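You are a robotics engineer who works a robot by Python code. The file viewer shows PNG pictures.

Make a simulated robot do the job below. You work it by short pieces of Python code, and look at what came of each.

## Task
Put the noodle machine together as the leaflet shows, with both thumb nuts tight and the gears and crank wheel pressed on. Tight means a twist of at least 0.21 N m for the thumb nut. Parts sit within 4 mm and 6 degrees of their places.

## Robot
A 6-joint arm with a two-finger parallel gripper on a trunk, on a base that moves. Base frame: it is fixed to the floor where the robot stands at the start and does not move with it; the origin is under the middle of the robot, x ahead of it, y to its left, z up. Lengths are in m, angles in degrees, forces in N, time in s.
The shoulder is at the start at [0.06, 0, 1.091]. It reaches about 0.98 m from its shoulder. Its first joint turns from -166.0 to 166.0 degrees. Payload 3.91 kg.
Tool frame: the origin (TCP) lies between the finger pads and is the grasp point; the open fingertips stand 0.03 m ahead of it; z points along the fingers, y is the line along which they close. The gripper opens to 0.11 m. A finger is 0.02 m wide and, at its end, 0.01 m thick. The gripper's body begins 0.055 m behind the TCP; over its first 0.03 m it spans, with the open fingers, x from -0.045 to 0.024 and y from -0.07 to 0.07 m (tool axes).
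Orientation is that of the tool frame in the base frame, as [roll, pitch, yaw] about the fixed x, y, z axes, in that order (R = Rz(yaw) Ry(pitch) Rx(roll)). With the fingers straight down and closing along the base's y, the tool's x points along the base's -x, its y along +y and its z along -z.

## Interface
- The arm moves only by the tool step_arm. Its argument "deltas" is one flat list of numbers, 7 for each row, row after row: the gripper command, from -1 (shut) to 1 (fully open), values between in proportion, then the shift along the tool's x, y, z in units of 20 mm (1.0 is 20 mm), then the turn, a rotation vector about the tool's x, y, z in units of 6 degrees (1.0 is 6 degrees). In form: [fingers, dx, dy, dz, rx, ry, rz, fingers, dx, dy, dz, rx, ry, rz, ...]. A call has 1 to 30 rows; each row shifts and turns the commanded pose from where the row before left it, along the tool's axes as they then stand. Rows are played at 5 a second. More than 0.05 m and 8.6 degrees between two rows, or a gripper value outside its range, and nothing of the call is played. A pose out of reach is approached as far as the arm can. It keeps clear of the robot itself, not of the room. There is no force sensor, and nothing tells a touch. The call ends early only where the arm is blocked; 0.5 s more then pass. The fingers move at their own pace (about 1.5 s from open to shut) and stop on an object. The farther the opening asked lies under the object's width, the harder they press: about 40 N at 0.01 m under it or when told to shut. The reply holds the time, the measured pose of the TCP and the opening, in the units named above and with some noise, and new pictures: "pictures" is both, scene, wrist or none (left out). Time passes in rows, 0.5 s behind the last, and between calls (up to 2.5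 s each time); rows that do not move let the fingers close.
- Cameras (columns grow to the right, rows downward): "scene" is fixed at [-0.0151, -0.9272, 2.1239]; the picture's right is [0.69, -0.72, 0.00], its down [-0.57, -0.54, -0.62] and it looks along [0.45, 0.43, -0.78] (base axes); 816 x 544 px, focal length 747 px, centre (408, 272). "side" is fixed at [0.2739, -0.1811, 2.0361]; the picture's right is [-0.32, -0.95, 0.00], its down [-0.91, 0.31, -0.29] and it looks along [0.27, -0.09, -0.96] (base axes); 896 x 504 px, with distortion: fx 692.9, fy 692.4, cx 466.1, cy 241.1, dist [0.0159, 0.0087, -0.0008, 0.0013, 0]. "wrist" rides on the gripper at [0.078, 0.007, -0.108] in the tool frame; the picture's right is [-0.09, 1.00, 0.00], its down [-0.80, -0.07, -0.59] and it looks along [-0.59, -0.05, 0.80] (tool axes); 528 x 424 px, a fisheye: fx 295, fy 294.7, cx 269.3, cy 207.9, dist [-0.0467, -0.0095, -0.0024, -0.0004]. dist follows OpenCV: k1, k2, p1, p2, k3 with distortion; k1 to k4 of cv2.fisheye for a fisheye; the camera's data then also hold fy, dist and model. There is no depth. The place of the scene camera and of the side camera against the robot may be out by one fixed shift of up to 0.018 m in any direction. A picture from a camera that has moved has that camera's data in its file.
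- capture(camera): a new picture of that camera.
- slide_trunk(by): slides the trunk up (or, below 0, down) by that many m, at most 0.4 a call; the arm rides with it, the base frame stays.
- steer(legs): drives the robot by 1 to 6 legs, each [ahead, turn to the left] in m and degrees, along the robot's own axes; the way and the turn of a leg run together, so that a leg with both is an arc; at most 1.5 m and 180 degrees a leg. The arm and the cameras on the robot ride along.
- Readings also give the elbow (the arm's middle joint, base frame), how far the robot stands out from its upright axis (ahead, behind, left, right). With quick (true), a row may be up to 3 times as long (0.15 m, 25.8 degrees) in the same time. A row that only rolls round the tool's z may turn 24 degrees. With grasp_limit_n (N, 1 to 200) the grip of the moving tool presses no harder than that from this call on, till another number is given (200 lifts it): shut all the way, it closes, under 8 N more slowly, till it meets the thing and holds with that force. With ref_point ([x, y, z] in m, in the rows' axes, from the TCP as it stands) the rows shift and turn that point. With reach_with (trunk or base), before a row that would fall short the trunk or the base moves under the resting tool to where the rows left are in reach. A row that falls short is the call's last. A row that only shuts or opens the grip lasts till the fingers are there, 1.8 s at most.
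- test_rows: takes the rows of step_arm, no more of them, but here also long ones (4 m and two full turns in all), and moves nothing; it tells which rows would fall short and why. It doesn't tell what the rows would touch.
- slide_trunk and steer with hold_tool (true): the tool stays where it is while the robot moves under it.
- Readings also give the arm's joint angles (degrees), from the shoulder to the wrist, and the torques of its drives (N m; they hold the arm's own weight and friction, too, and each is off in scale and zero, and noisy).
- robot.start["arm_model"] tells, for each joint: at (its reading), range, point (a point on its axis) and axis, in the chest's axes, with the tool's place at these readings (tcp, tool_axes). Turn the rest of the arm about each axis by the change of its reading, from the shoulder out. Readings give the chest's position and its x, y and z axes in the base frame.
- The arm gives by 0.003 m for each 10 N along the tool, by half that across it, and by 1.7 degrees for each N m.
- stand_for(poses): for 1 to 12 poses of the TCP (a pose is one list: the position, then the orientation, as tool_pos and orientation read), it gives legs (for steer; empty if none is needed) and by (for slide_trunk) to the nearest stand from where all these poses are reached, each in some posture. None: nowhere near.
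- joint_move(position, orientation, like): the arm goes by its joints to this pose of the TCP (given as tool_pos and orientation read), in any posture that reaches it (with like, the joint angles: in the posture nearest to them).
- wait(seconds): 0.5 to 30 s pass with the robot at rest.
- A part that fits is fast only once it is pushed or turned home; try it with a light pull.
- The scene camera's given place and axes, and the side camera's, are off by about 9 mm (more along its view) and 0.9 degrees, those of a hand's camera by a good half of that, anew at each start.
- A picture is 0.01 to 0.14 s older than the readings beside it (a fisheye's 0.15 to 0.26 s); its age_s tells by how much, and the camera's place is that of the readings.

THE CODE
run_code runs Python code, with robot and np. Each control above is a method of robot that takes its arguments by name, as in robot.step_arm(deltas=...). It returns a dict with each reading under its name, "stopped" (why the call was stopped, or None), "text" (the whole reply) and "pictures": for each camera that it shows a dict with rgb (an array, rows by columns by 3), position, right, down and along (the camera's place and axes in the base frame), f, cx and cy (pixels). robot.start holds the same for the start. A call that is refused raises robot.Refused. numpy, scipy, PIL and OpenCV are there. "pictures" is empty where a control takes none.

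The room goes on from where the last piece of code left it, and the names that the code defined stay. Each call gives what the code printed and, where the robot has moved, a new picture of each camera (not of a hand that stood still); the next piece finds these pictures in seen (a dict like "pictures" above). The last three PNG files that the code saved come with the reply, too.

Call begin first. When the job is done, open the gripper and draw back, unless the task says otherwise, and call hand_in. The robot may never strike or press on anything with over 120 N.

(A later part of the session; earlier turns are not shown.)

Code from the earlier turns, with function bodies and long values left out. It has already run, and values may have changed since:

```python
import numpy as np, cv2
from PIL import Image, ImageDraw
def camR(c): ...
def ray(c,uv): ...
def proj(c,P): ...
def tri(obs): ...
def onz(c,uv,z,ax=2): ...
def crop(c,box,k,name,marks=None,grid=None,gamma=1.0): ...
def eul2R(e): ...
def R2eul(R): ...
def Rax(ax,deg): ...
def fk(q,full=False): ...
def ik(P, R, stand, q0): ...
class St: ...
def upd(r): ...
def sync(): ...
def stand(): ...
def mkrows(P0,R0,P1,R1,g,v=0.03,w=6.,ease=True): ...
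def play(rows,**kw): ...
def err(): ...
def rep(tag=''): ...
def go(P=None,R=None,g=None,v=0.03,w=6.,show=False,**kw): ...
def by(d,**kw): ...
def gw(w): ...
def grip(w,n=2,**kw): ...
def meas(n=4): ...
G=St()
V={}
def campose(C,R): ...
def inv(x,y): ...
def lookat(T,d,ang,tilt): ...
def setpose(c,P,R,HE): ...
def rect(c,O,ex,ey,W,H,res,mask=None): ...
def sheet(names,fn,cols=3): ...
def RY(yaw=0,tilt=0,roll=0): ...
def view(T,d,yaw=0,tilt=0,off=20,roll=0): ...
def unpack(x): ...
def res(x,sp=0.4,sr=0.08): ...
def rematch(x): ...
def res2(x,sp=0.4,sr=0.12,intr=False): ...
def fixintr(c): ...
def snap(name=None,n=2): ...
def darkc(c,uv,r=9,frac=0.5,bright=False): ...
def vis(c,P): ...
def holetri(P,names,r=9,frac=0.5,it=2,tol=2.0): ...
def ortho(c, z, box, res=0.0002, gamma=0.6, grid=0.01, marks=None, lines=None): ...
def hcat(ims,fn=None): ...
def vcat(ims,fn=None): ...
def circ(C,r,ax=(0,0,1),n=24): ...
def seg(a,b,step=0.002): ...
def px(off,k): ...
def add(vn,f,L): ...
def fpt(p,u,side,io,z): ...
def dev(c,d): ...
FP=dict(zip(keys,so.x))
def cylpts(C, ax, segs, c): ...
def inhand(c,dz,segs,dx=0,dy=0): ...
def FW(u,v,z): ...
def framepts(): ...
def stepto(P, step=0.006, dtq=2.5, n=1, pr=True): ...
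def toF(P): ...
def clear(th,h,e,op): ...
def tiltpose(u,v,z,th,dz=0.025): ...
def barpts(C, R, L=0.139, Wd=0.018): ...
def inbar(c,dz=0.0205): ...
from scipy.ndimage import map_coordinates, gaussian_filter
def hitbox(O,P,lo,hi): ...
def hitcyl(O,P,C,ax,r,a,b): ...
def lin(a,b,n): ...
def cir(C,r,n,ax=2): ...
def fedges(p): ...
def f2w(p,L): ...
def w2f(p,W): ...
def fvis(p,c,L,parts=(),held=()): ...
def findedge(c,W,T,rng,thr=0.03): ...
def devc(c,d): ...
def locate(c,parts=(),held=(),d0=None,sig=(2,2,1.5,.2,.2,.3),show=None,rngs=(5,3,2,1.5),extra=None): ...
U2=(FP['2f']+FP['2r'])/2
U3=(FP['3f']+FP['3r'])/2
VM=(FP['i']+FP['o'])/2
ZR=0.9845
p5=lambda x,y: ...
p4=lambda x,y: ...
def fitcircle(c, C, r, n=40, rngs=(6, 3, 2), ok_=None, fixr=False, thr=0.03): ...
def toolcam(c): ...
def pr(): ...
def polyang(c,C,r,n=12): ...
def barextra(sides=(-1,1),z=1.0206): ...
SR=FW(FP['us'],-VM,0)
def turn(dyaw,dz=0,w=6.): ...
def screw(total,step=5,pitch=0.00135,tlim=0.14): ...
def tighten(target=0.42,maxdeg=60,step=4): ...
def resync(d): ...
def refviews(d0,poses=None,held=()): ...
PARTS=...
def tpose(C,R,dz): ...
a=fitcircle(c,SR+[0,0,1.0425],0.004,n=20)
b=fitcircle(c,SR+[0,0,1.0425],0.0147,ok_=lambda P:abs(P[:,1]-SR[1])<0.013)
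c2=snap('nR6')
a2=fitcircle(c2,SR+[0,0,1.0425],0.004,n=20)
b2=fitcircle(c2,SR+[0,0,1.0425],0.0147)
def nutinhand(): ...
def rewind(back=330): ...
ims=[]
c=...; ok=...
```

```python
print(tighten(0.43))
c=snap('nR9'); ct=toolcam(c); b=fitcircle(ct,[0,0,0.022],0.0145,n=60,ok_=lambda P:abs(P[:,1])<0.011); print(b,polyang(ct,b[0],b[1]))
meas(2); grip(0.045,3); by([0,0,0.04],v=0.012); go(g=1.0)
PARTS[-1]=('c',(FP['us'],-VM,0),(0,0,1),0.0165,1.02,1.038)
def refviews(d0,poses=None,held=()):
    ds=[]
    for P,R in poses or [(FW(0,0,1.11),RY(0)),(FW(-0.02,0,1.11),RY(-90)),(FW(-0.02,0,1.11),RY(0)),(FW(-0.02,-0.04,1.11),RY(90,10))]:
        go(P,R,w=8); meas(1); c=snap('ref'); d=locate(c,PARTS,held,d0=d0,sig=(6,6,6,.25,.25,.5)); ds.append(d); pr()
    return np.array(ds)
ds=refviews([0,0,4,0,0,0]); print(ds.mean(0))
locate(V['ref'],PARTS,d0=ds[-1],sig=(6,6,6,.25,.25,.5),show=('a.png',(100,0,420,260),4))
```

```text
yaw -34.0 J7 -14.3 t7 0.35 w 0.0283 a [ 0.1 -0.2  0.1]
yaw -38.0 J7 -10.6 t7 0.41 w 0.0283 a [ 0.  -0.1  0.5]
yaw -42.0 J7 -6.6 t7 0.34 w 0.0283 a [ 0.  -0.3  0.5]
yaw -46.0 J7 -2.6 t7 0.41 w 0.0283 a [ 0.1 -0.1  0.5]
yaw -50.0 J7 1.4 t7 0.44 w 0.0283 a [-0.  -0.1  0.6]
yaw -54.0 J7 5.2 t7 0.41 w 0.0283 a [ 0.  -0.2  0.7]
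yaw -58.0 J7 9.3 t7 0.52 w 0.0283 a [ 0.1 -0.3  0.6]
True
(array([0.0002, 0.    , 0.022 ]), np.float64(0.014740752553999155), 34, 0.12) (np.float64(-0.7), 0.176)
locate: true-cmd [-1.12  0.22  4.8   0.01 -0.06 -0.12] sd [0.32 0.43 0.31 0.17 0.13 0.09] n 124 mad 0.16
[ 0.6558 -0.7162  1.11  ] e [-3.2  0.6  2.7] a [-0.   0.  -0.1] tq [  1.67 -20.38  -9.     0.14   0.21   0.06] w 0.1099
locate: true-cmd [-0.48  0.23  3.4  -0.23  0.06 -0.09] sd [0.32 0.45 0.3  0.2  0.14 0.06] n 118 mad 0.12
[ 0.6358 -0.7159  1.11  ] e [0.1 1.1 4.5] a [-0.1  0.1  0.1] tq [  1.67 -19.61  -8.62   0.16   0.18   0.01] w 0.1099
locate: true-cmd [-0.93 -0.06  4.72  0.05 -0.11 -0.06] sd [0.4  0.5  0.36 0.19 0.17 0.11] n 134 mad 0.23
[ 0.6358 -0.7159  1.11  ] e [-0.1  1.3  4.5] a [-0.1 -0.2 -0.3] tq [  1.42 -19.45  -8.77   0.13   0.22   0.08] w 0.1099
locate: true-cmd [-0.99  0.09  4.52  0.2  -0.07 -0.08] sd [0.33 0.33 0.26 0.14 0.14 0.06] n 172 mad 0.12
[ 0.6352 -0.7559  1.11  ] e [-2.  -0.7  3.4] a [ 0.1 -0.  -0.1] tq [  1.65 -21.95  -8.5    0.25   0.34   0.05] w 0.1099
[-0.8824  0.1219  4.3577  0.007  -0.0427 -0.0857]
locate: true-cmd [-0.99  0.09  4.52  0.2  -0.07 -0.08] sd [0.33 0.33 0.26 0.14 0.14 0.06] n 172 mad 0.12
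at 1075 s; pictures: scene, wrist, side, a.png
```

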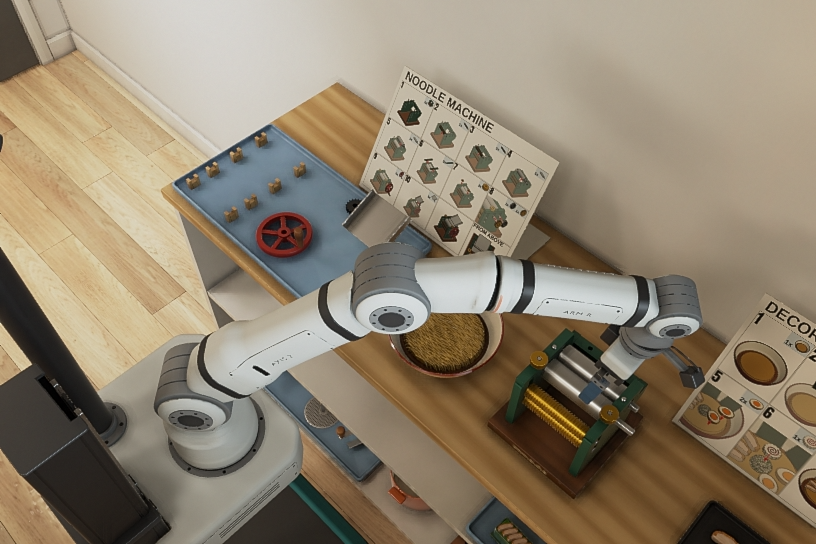

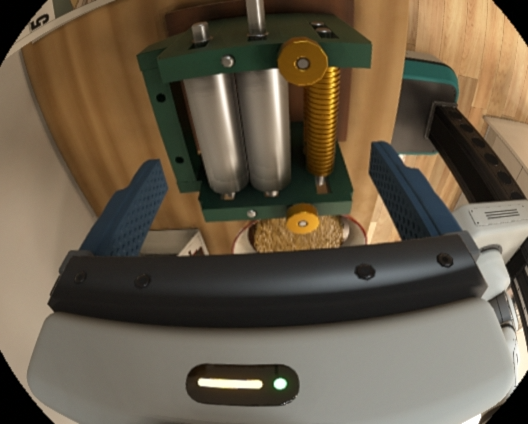

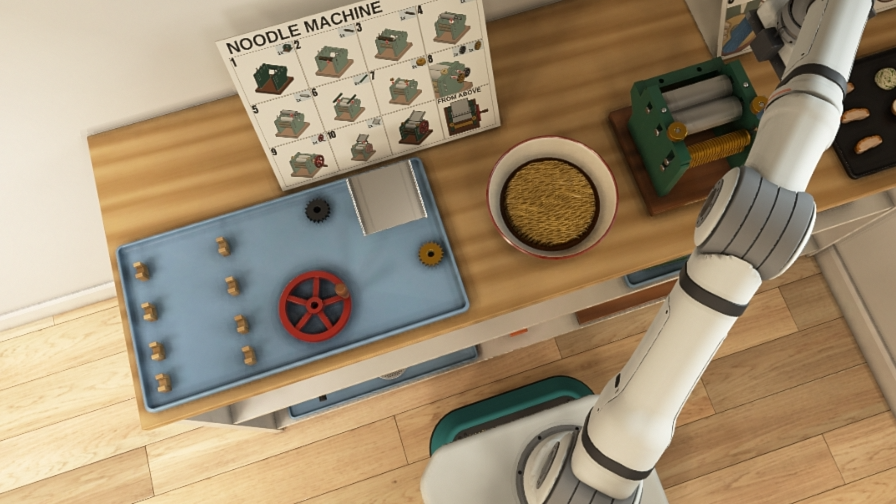

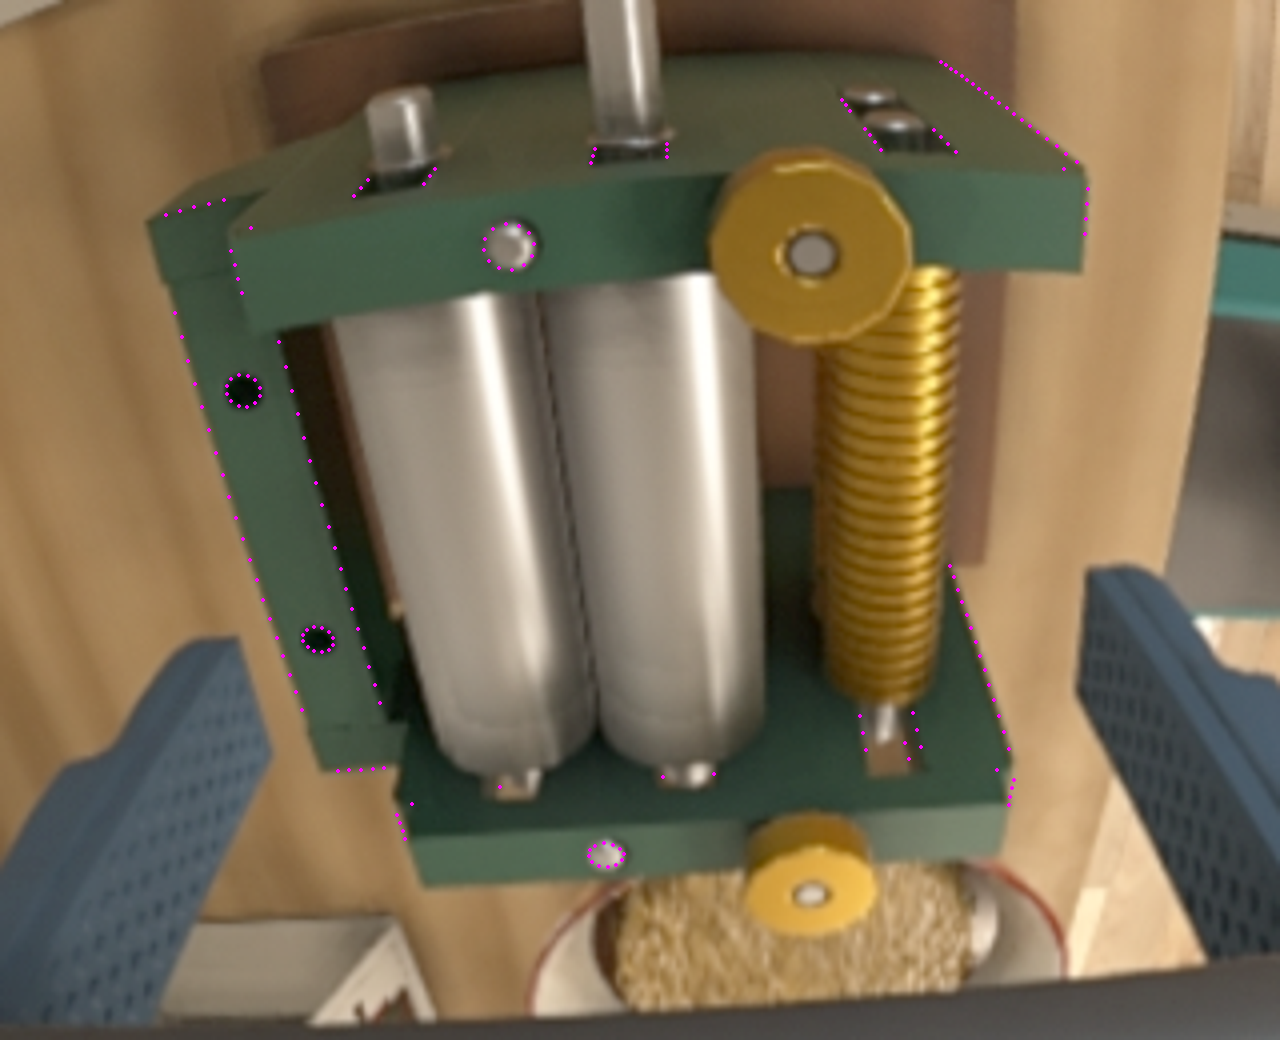

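```python
resync(np.r_[ds.mean(0)[:3],0,0,0])
go([0.60,-0.78,1.14],RY(0),w=8); go([0.56,-0.80,1.16],RY(-90,15),w=8); meas(1); snap('w0')
go([0.40,-0.80,1.16],RY(-100,25),w=8); meas(1); snap('w1'); rep()
go([0.62,-0.85,1.13],RY(-80,0),w=8); meas(1); snap('w2'); rep()
vcat([crop(V[n],(0,0,528,260),3,None,grid=20) for n in('w0','w1')],'a.png'); crop(V['w2'],(0,0,528,260),3,'b.png',grid=20)
```

```text
cmd [ 0.4  -0.8   1.16] err mm [-1.   0.2 -0.7] deg [ 0. -0. -0.] w 0.1099 q [ 58.  13.   0. 102. -22.  47.  54.] tq [  1.43 -12.91  -0.58  -9.12  -0.25  -0.13   0.05]
 cmd [ 0.62 -0.85  1.13] err mm [-2.1 -0.7  0.6] deg [ 0.02 -0.1  -0.  ] w 0.1099 q [50. 52.  0. 40.  0. 88. 29.] tq [  1.65 -24.08  -0.44  -9.03   0.17   0.19   0.03]
at 1088 s; pictures: scene, wrist, side, a.png, b.png
```

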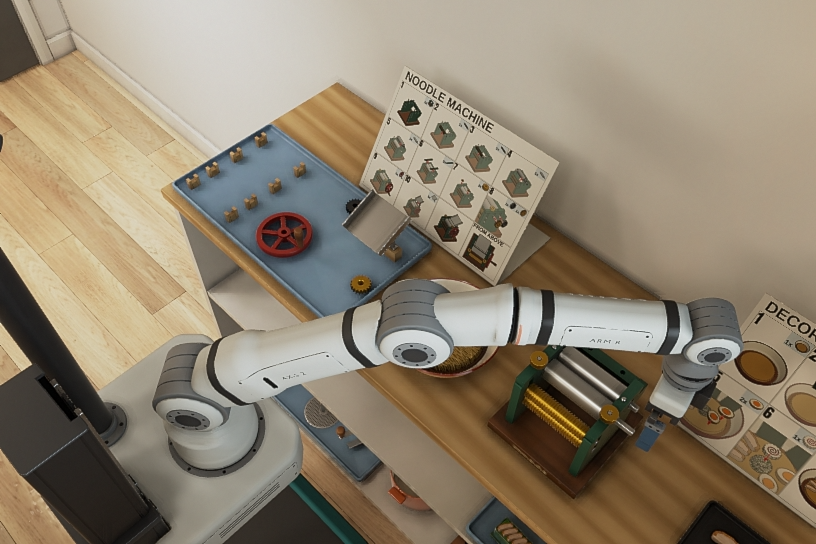

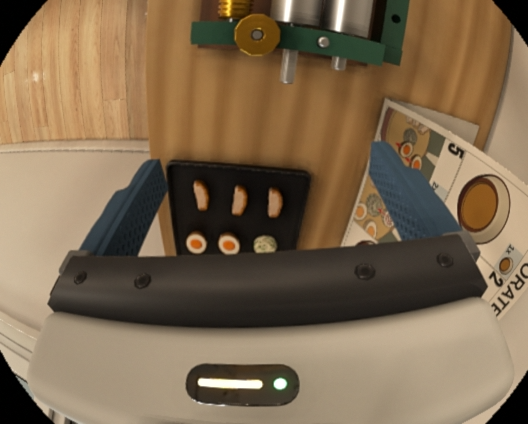

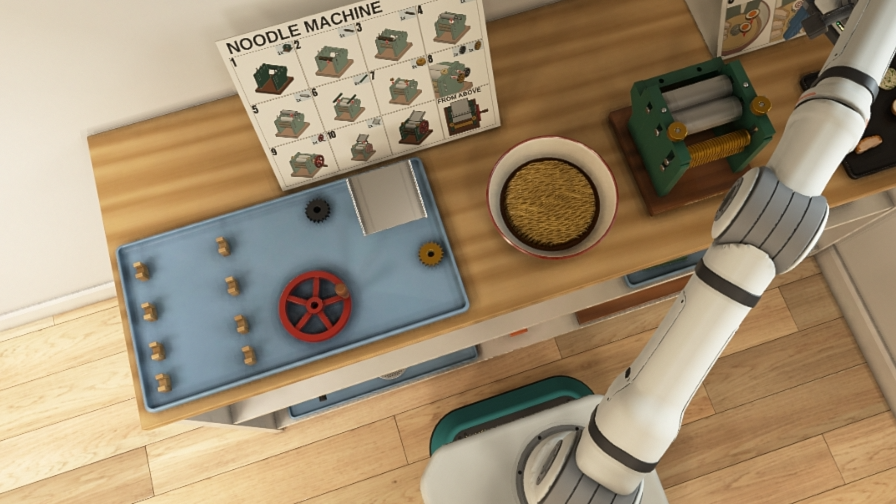

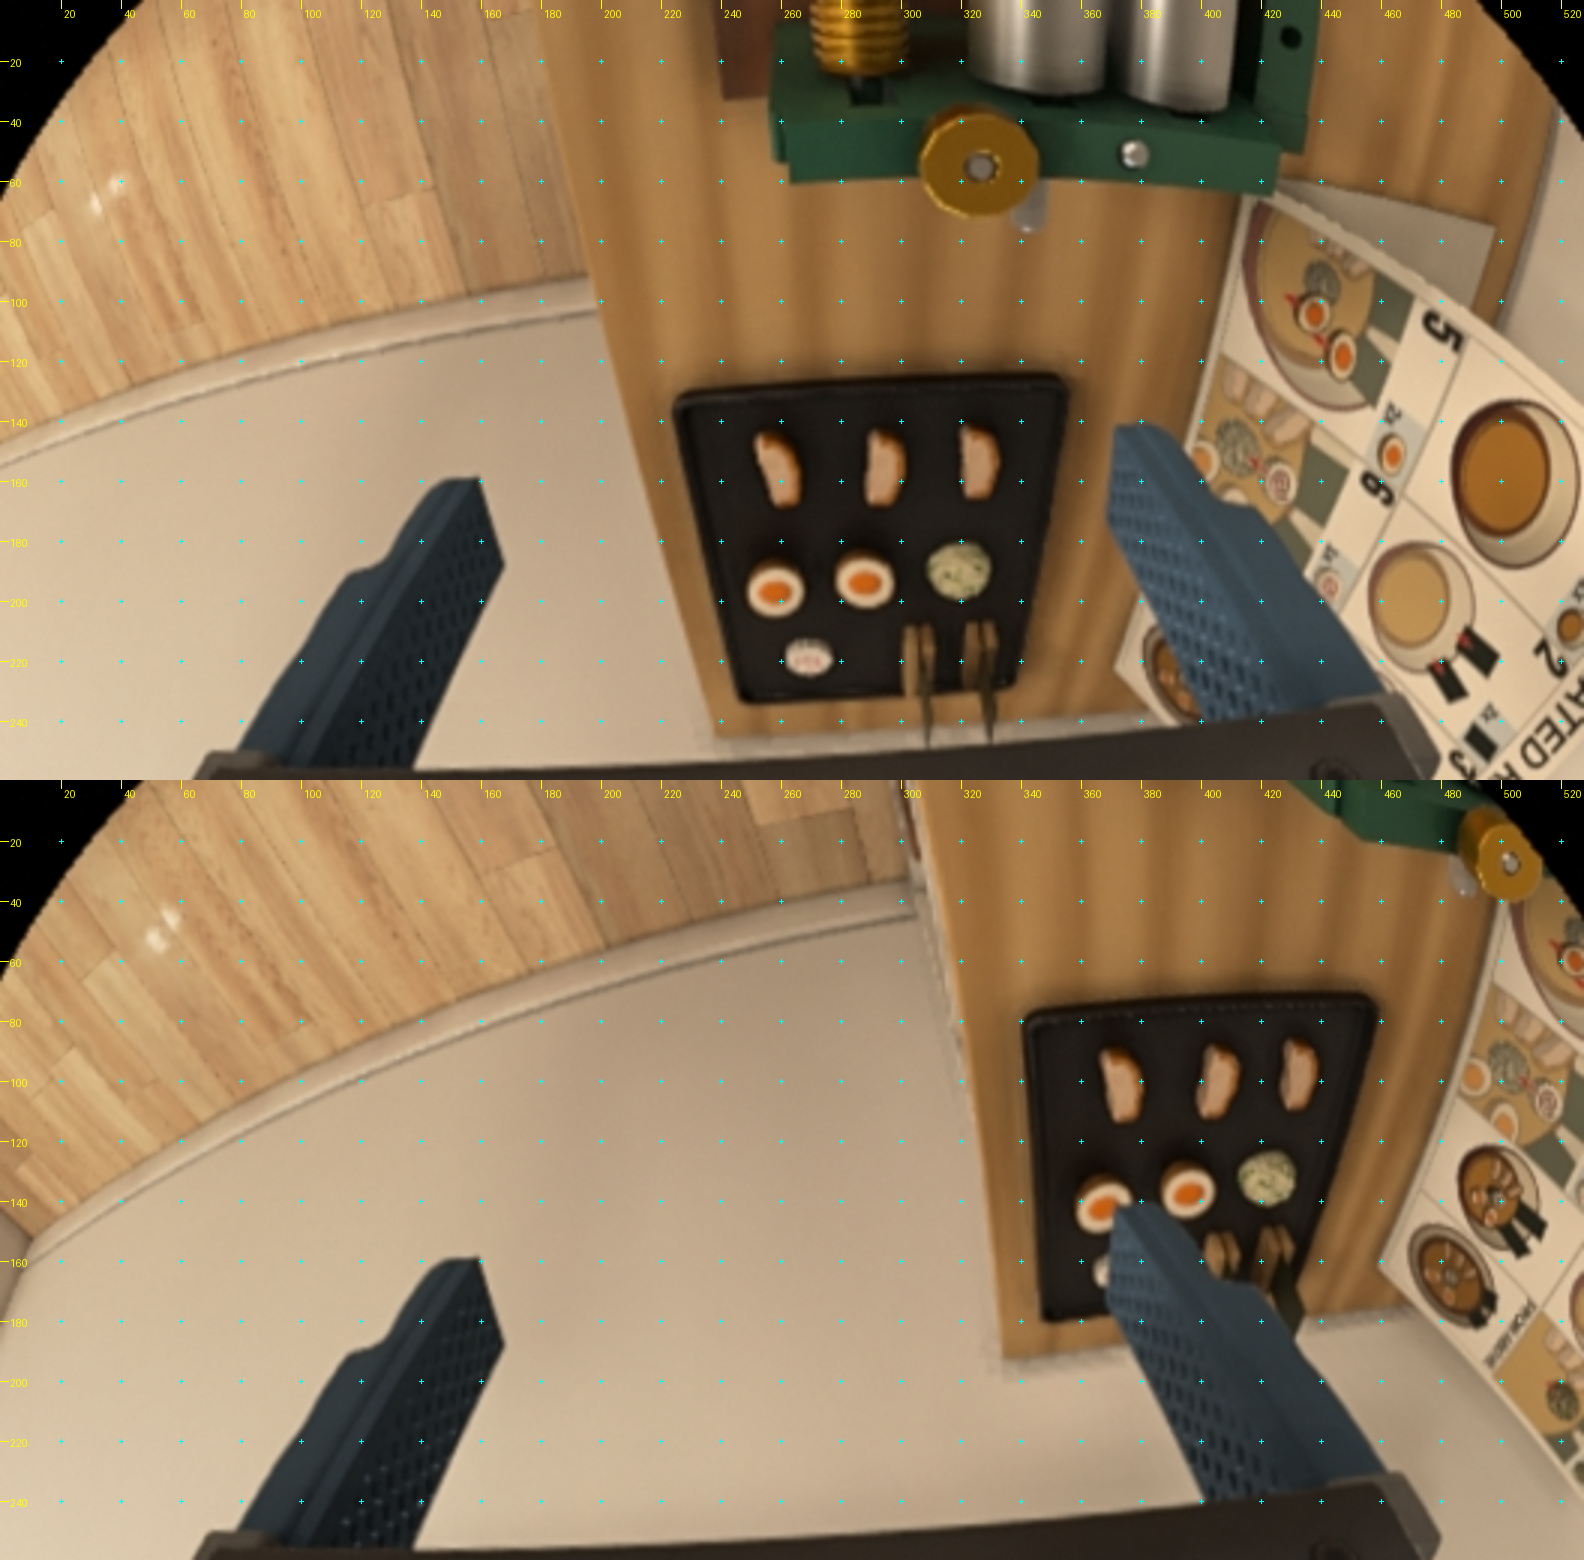

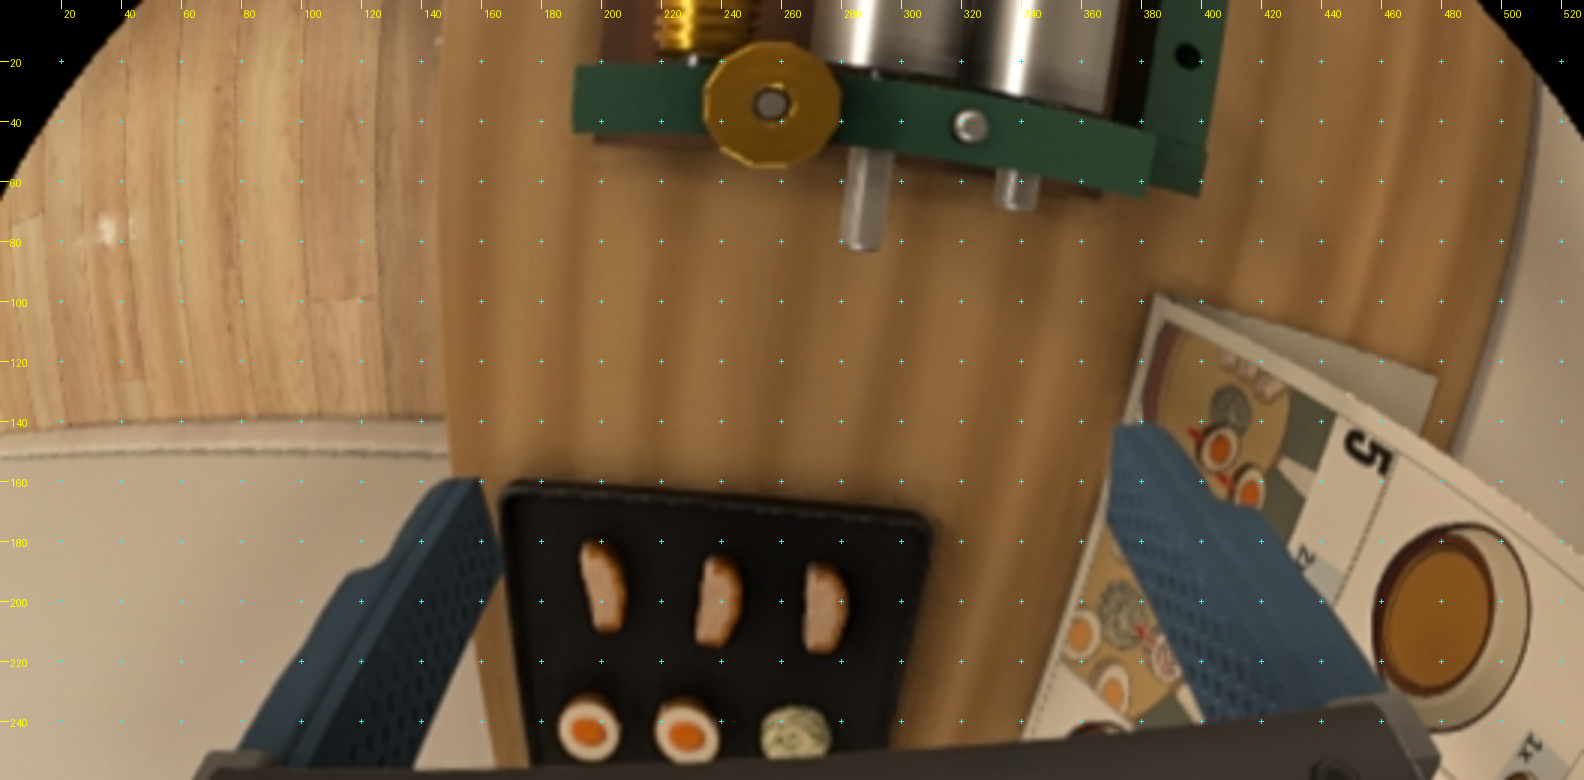

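```python
w0,w1,w2=V['w0'],V['w1'],V['w2']
for n,o in {'countercorner':[(w0,(238,245)),(w1,(334,192))],'traycornerNF':[(w0,(225,132)),(w1,(342,78)),(w2,(168,162))],'traycornerNB':[(w0,(355,126)),(w1,(458,73)),(w2,(310,172))],'egg':[(w0,(288,193.5)),(w1,(395.5,137.5)),(w2,(228.5,244.5))],'leaf2near':[(w0,(414,64)),(w2,(385,98))] ,'leaf2far':[(w0,(371,223)),(w1,(458,162))],'nori':[(w0,(329,246)),(w1,(432,186))],'noriholder':[(w0,(326,208)),(w1,(424,150))],'shaftL':[(w0,(342,75)),(w2,(286.5,81))]}.items(): print(n,*tri(o))
print([onz(w1,p,0) for p in[(300,32),(200,57),(100,102),(20,148)]],[onz(w0,p,0) for p in[(190,91),(100,110),(10,142)]])
print([onz(w0,p,0.855) for p in[(181,2),(200,100),(238,245)]],[onz(V['t4'],p,0.855) for p in[(405,26),(200,38)]])
def RH(cam):
    # tool z = +v of the frame, camera side 'front' (-u), 'back' or 'up'
    Rz=Rax('z',FP['yaw']); z=np.array([0,1.,0]); x={'front':np.array([-1.,0,0]),'back':np.array([1.,0,0]),'up':np.array([0,0,1.])}[cam]
    return Rz@np.array([x,np.cross(z,x),z]).T
def iks(P,R,st):
    out=[]
    for q0 in ([0,20,0,100,90,80,0],[0,20,0,100,-90,80,0],[0,20,0,100,90,-80,0],[0,20,0,100,-90,-80,0]):
        for j7 in(-120,0,120):
            q0=list(q0); q0[0]=st[2]+25; q0[6]=j7; q,e=ik(P,R,st,q0)
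            if e<0.5 and not any(np.allclose(q,o,atol=1) for o in out): out.append(q.round())
    return out
for st in[(0.11,-0.7,0,1.09),(0.11,-0.85,0,1.09),(0.11,-0.85,0,1.18),(0.14,-0.75,-90,1.09),(0.14,-0.85,-90,1.09),(0.14,-0.75,-90,1.18)]:
    print(st)
    for u,v in[(U2,-0.16),(U3,-0.115)]: print('  ',iks(FW(u,v,ZR),RH('front'),st))
```

```text
countercorner [ 0.4423 -1.3492  0.8484] [array([ 0. , -0.5]), array([0. , 0.5])]
traycornerNF [ 0.4816 -0.9864  0.8566] [array([ 0.4, -0.1]), array([-0.3,  1. ]), array([ 0.2, -0.9])]
traycornerNB [ 0.694  -0.9873  0.8603] [array([ 0.2, -0.4]), array([0.1, 0.1]), array([-0.4,  0.4])]
egg [ 0.5771 -1.1345  0.8713] [array([ 0.1, -0.1]), array([-0. ,  0.2]), array([-0. , -0.1])]
leaf2near [ 0.7619 -0.8504  0.8964] [array([ 1.9, -0.4]), array([-2.2,  0.4])]
leaf2far [ 0.7776 -1.2841  0.8523] [array([ 0. , -0.5]), array([0. , 0.5])]
nori [ 0.6553 -1.2289  0.9382] [array([ 0. , -0.6]), array([0. , 0.6])]
noriholder [ 0.6576 -1.2051  0.8587] [array([ 0. , -0.1]), array([0. , 0.1])]
shaftL [ 0.6341 -0.8292  0.9874] [array([ 0.8, -0.4]), array([-1. ,  0.4])]
[array([ 0.446 , -1.3428,  0.    ]), array([-0.0371, -1.3425,  0.    ]), array([-0.7097, -1.3626,  0.    ]), array([-1.7273, -1.3332,  0.    ])] [array([ 0.1606, -1.3386,  0.    ]), array([-0.3748, -1.3307,  0.    ]), array([-1.321 , -1.3173,  0.    ])]
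[array([ 0.4588, -0.7575,  0.855 ]), array([ 0.4534, -0.9201,  0.855 ]), array([ 0.4438, -1.341 ,  0.855 ])] [array([0.4874, 0.3049, 0.855 ]), array([0.4961, 0.0863, 0.855 ])]
(0.11, -0.7, 0, 1.09)
   [array([ 40.,  58.,   0.,  88.,  56., 110., -62.]), array([  40.,   58.,    0.,   88., -124., -110.,  118.])]
   [array([ 34.,  59.,   0.,  86.,  62., 108., -59.]), array([  34.,   59.,    0.,   86., -118., -108.,  121.])]
(0.11, -0.85, 0, 1.09)
   [array([ 27.,  51.,   0., 106.,  66., 100., -69.]), array([  27.,   51.,    0.,  106., -114., -100.,  111.])]
   [array([ 20.,  53.,   0., 101.,  72.,  98., -65.]), array([  20.,   53.,    0.,  101., -108.,  -98.,  115.])]
(0.11, -0.85, 0, 1.18)
   [array([ 27.,  63.,   0., 100.,  65.,  97., -75.]), array([  27.,   63.,    0.,  100., -115.,  -97.,  105.])]
   [array([ 20.,  64.,   0.,  96.,  72.,  96., -71.]), array([  20.,   64.,    0.,   96., -108.,  -96.,  109.])]
(0.14, -0.75, -90, 1.09)
   [array([-61.,  55.,   0.,  96.,  65., 103., -64.]), array([ -61.,   55.,    0.,   96., -115., -103.,  116.])]
   [array([-67.,  56.,   0.,  92.,  71., 101., -60.]), array([ -67.,   56.,    0.,   92., -109., -101.,  120.])]
(0.14, -0.85, -90, 1.09)
   [array([-71.,  52.,   0., 105.,  73.,  97., -68.]), array([ -71.,   52.,    0.,  105., -107.,  -97.,  112.])]
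   [array([-77.,  54.,   0.,  99.,  79.,  96., -63.]), array([ -77.,   54.,    0.,   99., -101.,  -96.,  117.])]
(0.14, -0.75, -90, 1.18)
   [array([-61.,  66.,   0.,  91.,  64., 101., -69.]), array([ -61.,   66.,    0.,   91., -116., -101.,  111.])]
   [array([-67.,  67.,   0.,  87.,  70., 100., -66.]), array([ -67.,   67.,    0.,   87., -110., -100.,  114.])]
at 1088 s; pictures: none, as the robot has not moved
```

```python
go([0.60,-0.7,1.15],RY(-60),w=8); go([0.62,-0.05,1.14],RY(-90),g=gw(0.054)); go([0.7405,-0.052,1.04]); go([0.7405,-0.052,0.94],v=0.012); meas(1); rep(); c=snap('gKpre')
a=fitcircle(c,[0.7405,-0.052,0.8693],0.0052,n=24); print(a)
def teeth(c,C,r0=0.0205,nr=range(14,26)):
    th=np.arange(720)*np.pi/360; out={}
    P=np.array(C)+r0*np.c_[np.cos(th),np.sin(th),0*th]; uv=proj(c,P); g=np.stack([map_coordinates(c['rgb'][...,k].astype(float),[uv[:,1],uv[:,0]],order=1) for k in range(3)],1)
    return th,g
im=ortho(c,0.8693,(a[0][0]-0.03,a[0][0]+0.03,a[0][1]-0.03,a[0][1]+0.03),res=0.00007,gamma=.5,marks=np.r_[circ(a[0],a[1]),circ(a[0],0.0225,n=60)]); im.save('a.png')
```

```text
cmd [ 0.7405 -0.052   0.94  ] err mm [-0.1 -0.5  0. ] deg [-0.1 -0.1  0.2] w 0.0544 q [-25.  45.   0.  83.  -0.  52. 114.] tq [  1.45 -20.81  -0.38  -7.89   0.14   0.14   0.02]
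(array([ 0.7403, -0.0523,  0.8693]), np.float64(0.006137263192438557), 24, 0.04)
at 1101 s; pictures: scene, wrist, side, a.png
```

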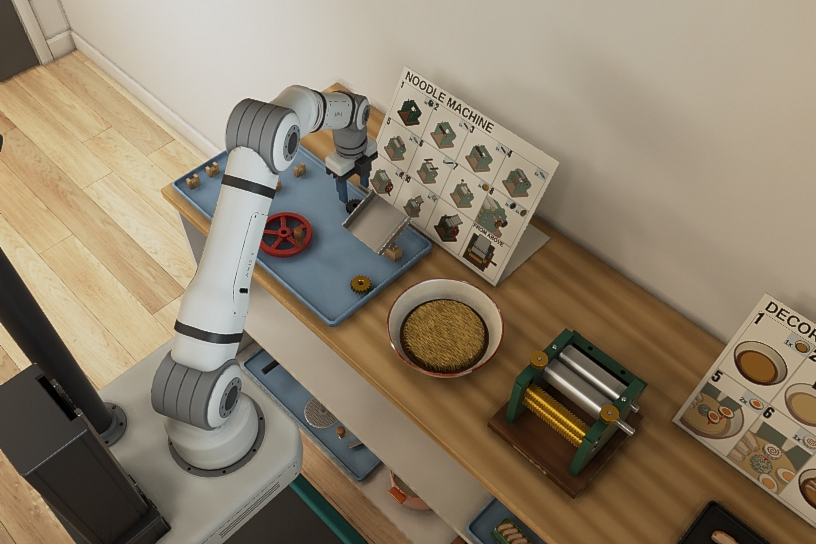

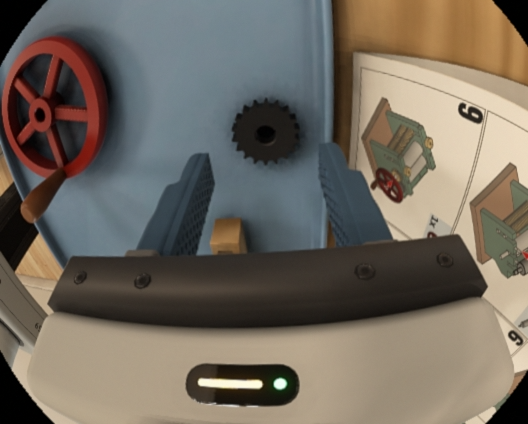

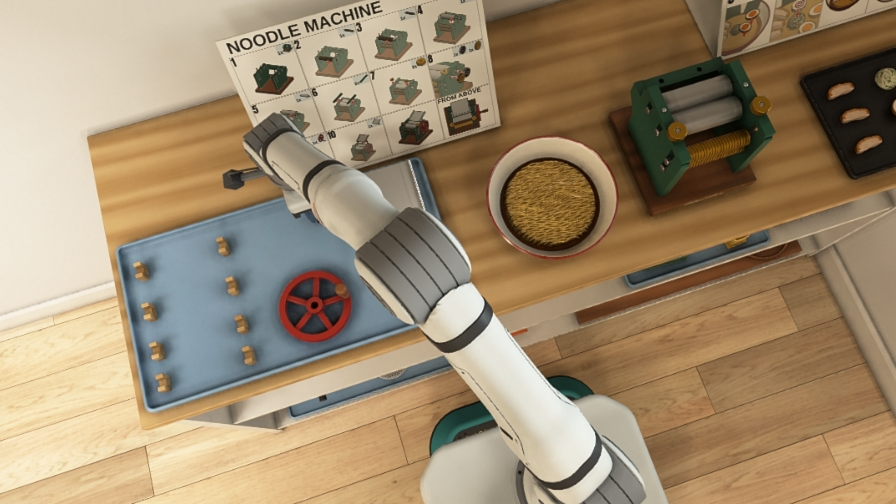

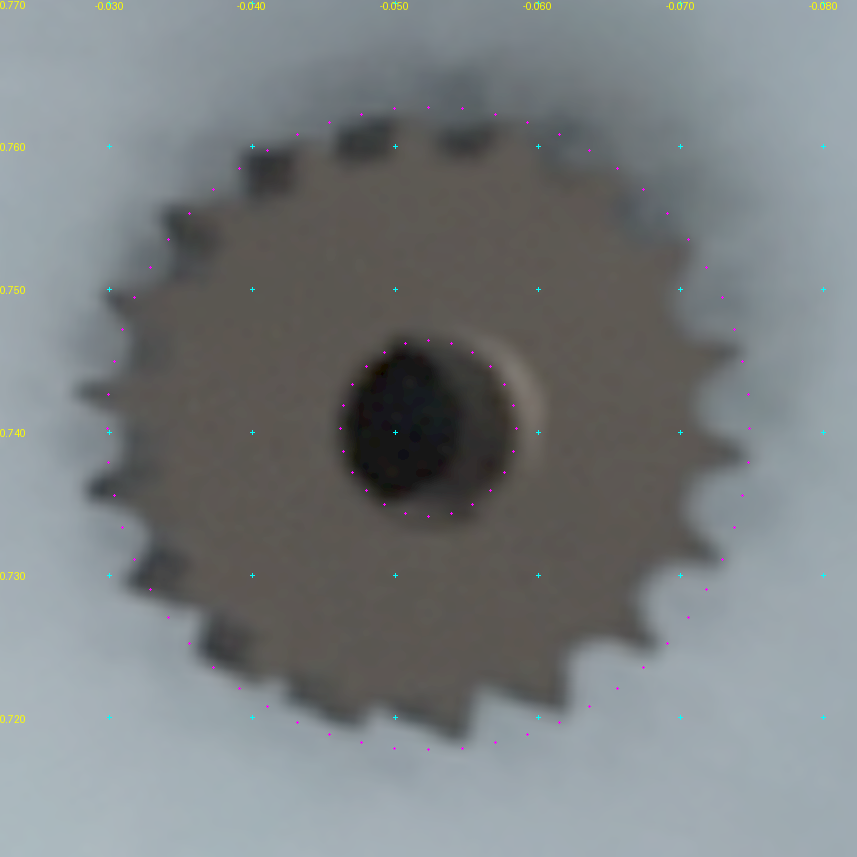

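```python
GK=np.array([0.7403,-0.0526])
go([*GK,0.93],RY(-94.6),g=gw(0.053)); go([*GK,0.906],v=0.006); ok=stepto([*GK,0.891],0.003,dtq=1.2); assert ok
grip(0.0,3); meas(1); pr()
by([0,0,0.02],v=0.006); by([0,0.01,0.06],v=0.012); by([-0.04,0.02,0.05]); meas(1); pr(); c=snap('gKup'); ct=toolcam(c)
def tortho(ct,z,half=0.03,res=0.00007,gamma=.5,marks=None):
    # picture: right=+y tool, down=-x tool
    im=rect(ct,[half,-half,z],[0,1,0],[-1,0,0],2*half,2*half,res); im=Image.fromarray((255*(im/255.)**gamma).astype(np.uint8)); d=ImageDraw.Draw(im)
    for m in (marks if marks is not None else []):
        X,Y=(m[1]+half)/res,(half-m[0])/res; d.ellipse([X-1.2,Y-1.2,X+1.2,Y+1.2],fill=(255,0,255))
    return im
tortho(ct,0.0215,marks=np.r_[circ([0,0,0],0.006),circ([0,0,0],0.0225,n=72),circ([0,0,0],0.019,n=36)]).save('a.png')
```

```text
[ 0.7403 -0.0526  0.903 ] e [-0.4 -0.6 -1. ] a [-0.1  0.   0.2] tq [  1.51 -21.8   -7.34   0.15   0.16   0.03] w 0.0532
[ 0.7403 -0.0526  0.9   ] e [-1.  -0.4  0.6] a [-0.1  0.   0.2] tq [  1.56 -21.63  -7.09   0.11   0.18   0.04] w 0.0532
[ 0.7403 -0.0526  0.897 ] e [-1.6 -1.2 -0.3] a [-0.1  0.   0.2] tq [  1.56 -21.77  -6.95   0.17   0.15   0.02] w 0.0532
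[ 0.7403 -0.0526  0.894 ] e [-1.  -0.9  0.3] a [-0.1  0.   0.2] tq [  1.57 -21.55  -7.18   0.17   0.16   0.02] w 0.0532
[ 0.7403 -0.0526  0.891 ] e [-1.  -0.1 -0.3] a [-0.1  0.   0.2] tq [  1.59 -21.61  -6.91   0.12   0.18  -0.02] w 0.0532
[ 0.7403 -0.0526  0.891 ] e [-0.9 -0.3  1.1] a [-0.1  0.   0.2] tq [  1.71 -21.93  -6.95   0.14   0.14   0.01] w 0.0392
[ 0.7003 -0.0226  1.021 ] e [-0.3 -1.1  0.1] a [-0.1  0.   0.2] tq [  1.82 -19.35  -8.23   0.17   0.13   0.01] w 0.0392
at 1118 s; pictures: scene, wrist, side, a.png
```

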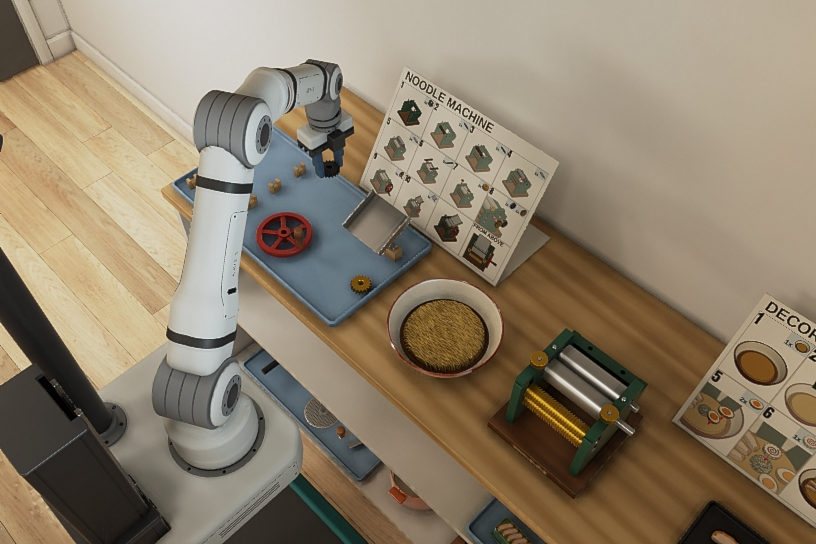

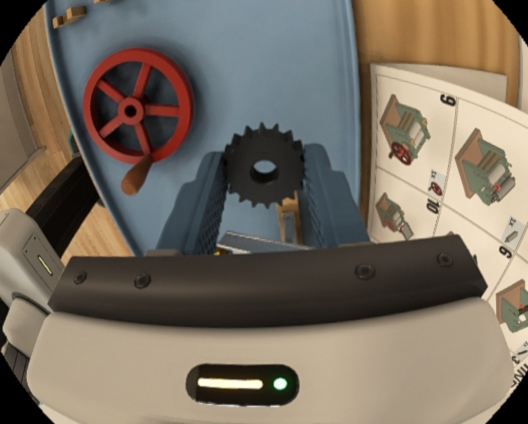

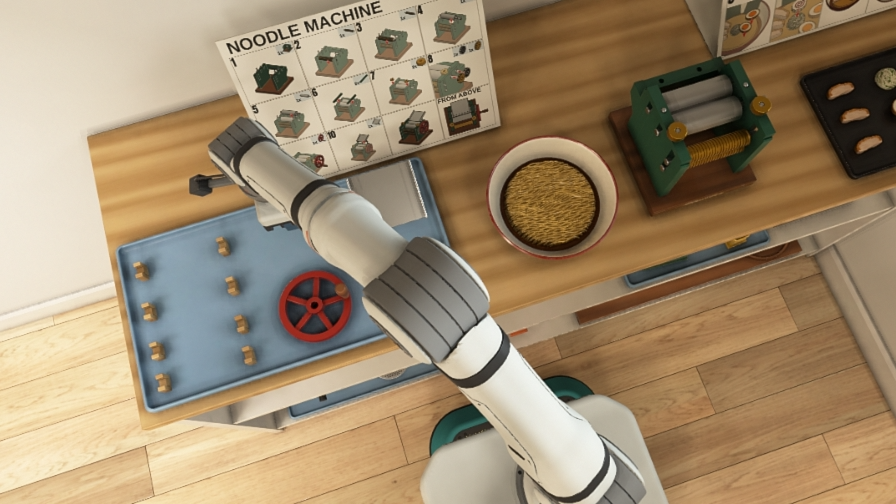

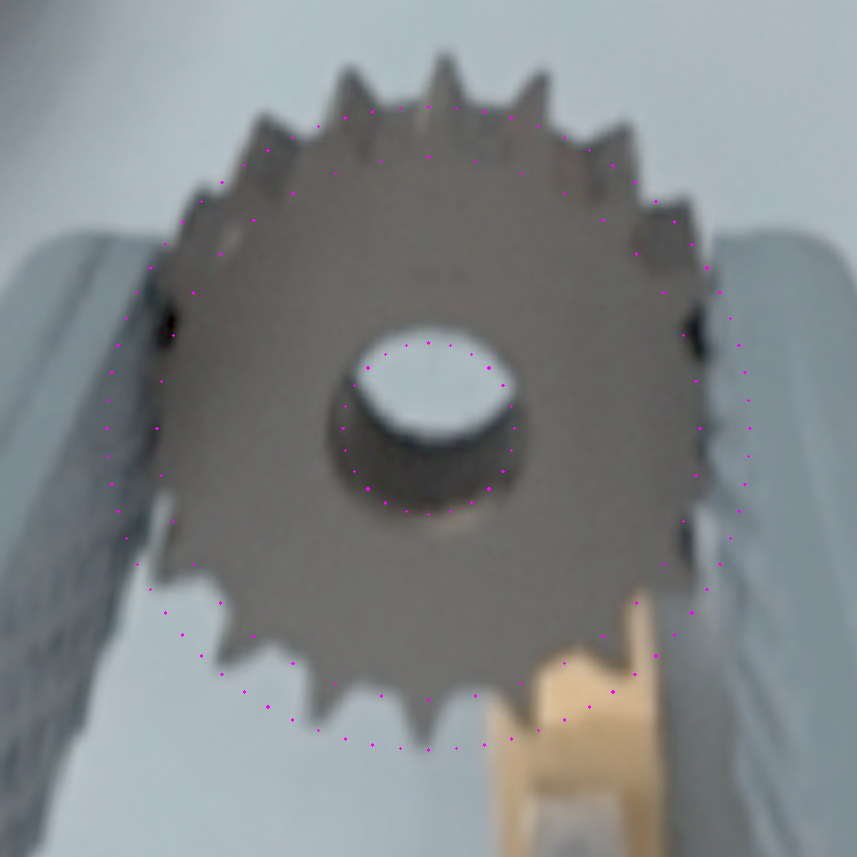

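```python
go([0.6,-0.1,1.16],RY(-45),w=8); go([0.47,-0.305,1.22],RY(0),w=8); meas(1); rep()
r=upd(robot.steer(legs=[[-0.085,0],[0,-78]])); print(r['robot x, y, heading'],r['stopped'],r['stands out'])
r=upd(robot.steer(legs=[[0.42,0]])); print(r['robot x, y, heading'],r['stopped'])
h=r['robot x, y, heading'][2]
r=upd(robot.steer(legs=[[0,-90.9-h]])); print(r['text'])
```

```text
cmd [ 0.47  -0.305  1.22 ] err mm [-0.7  0.7  1. ] deg [-0.4  0.1 -0.1] w 0.0392 q [ -1. -15.   0. 120.  -0.  75.   0.] tq [ 1.61 -3.05 -0.64 -8.92  0.12  0.16  0.06]
[0.0277, -0.3003, -79.0] None [0.405, 0.26, 0.263, 0.263]
[0.1057, -0.7182, -78.8] None
t: 1133.6
tool_pos: [0.105, -1.0757, 1.222]
orientation: [179.9, 0.2, 90.4]
width: 0.0392
joint angles: [-0.4, -15.1, 0.0, 120.3, 0.0, 74.6, -0.4]
joint torques: [2.04, -3.42, -0.38, -8.83, 0.26, 0.2, -0.03]
elbow: [0.1021, -0.7076, 1.486]
trunk travel left (down, up): [-0.516, 0.094]
robot x, y, heading: [0.1037, -0.7135, -90.6]
stands out: [0.405, 0.26, 0.263, 0.263]
chest position: [0.1035, -0.7161, 1.0908]
chest axes: [[-0.0059, -1.0, 0.0002], [1.0, -0.0059, 0.0001], [-0.0001, 0.0002, 1.0]]
at 1134 s; pictures: scene, wrist, side
```

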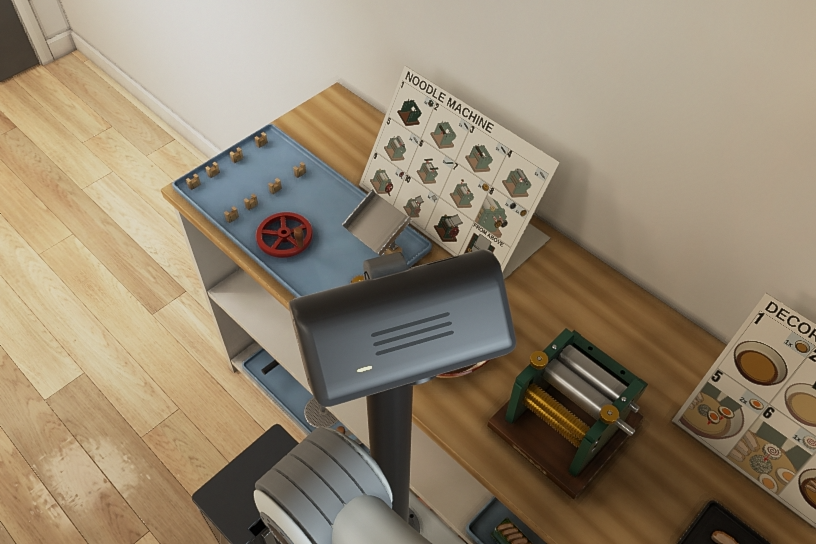

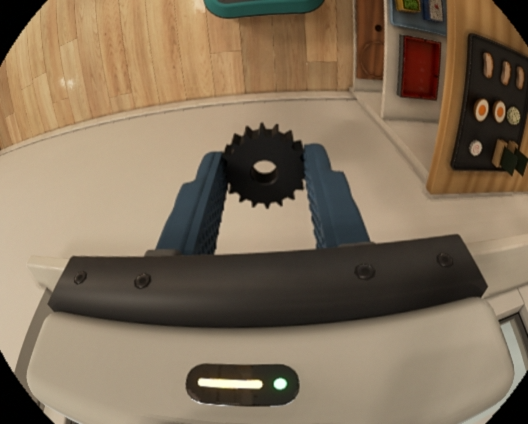

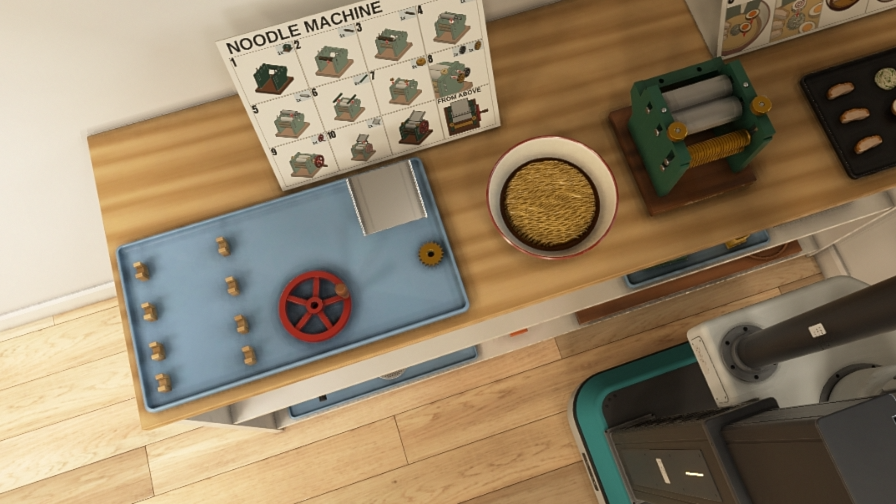

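```python
meas(1); sync()
go([0.36,-1.04,1.22],RY(-45)); go([0.50,-0.80,1.20],RY(0)); 
r=upd(robot.steer(legs=[[0.07,0]])); print(r['robot x, y, heading'],r['stopped']); meas(1); sync()
go(FW(0,0,1.13),RY(0)); meas(1); rep(); c=snap('s2a')
HG=[('c',(0,0,0),(0,0,1),0.0245,0.020,0.034)]
L,T=fedges(FP); v=fvis(FP,c,L,PARTS,HG)
crop(c,(100,0,420,260),4,'a.png',marks=proj(c,f2w(FP,L[v])),gamma=.7,grid=20)
```

```text
[0.1045, -0.7851, -90.5] None
 cmd [ 0.6558 -0.7162  1.13  ] err mm [ 1.9 -0.2  0.3] deg [-0.1 -0.2 -0.1] w 0.0392 q [-104.   26.    0.   85.   -0.   69.   13.] tq [  1.88 -17.07  -0.37  -8.69   0.11   0.22   0.  ]
at 1144 s; pictures: scene, wrist, side, a.png
```

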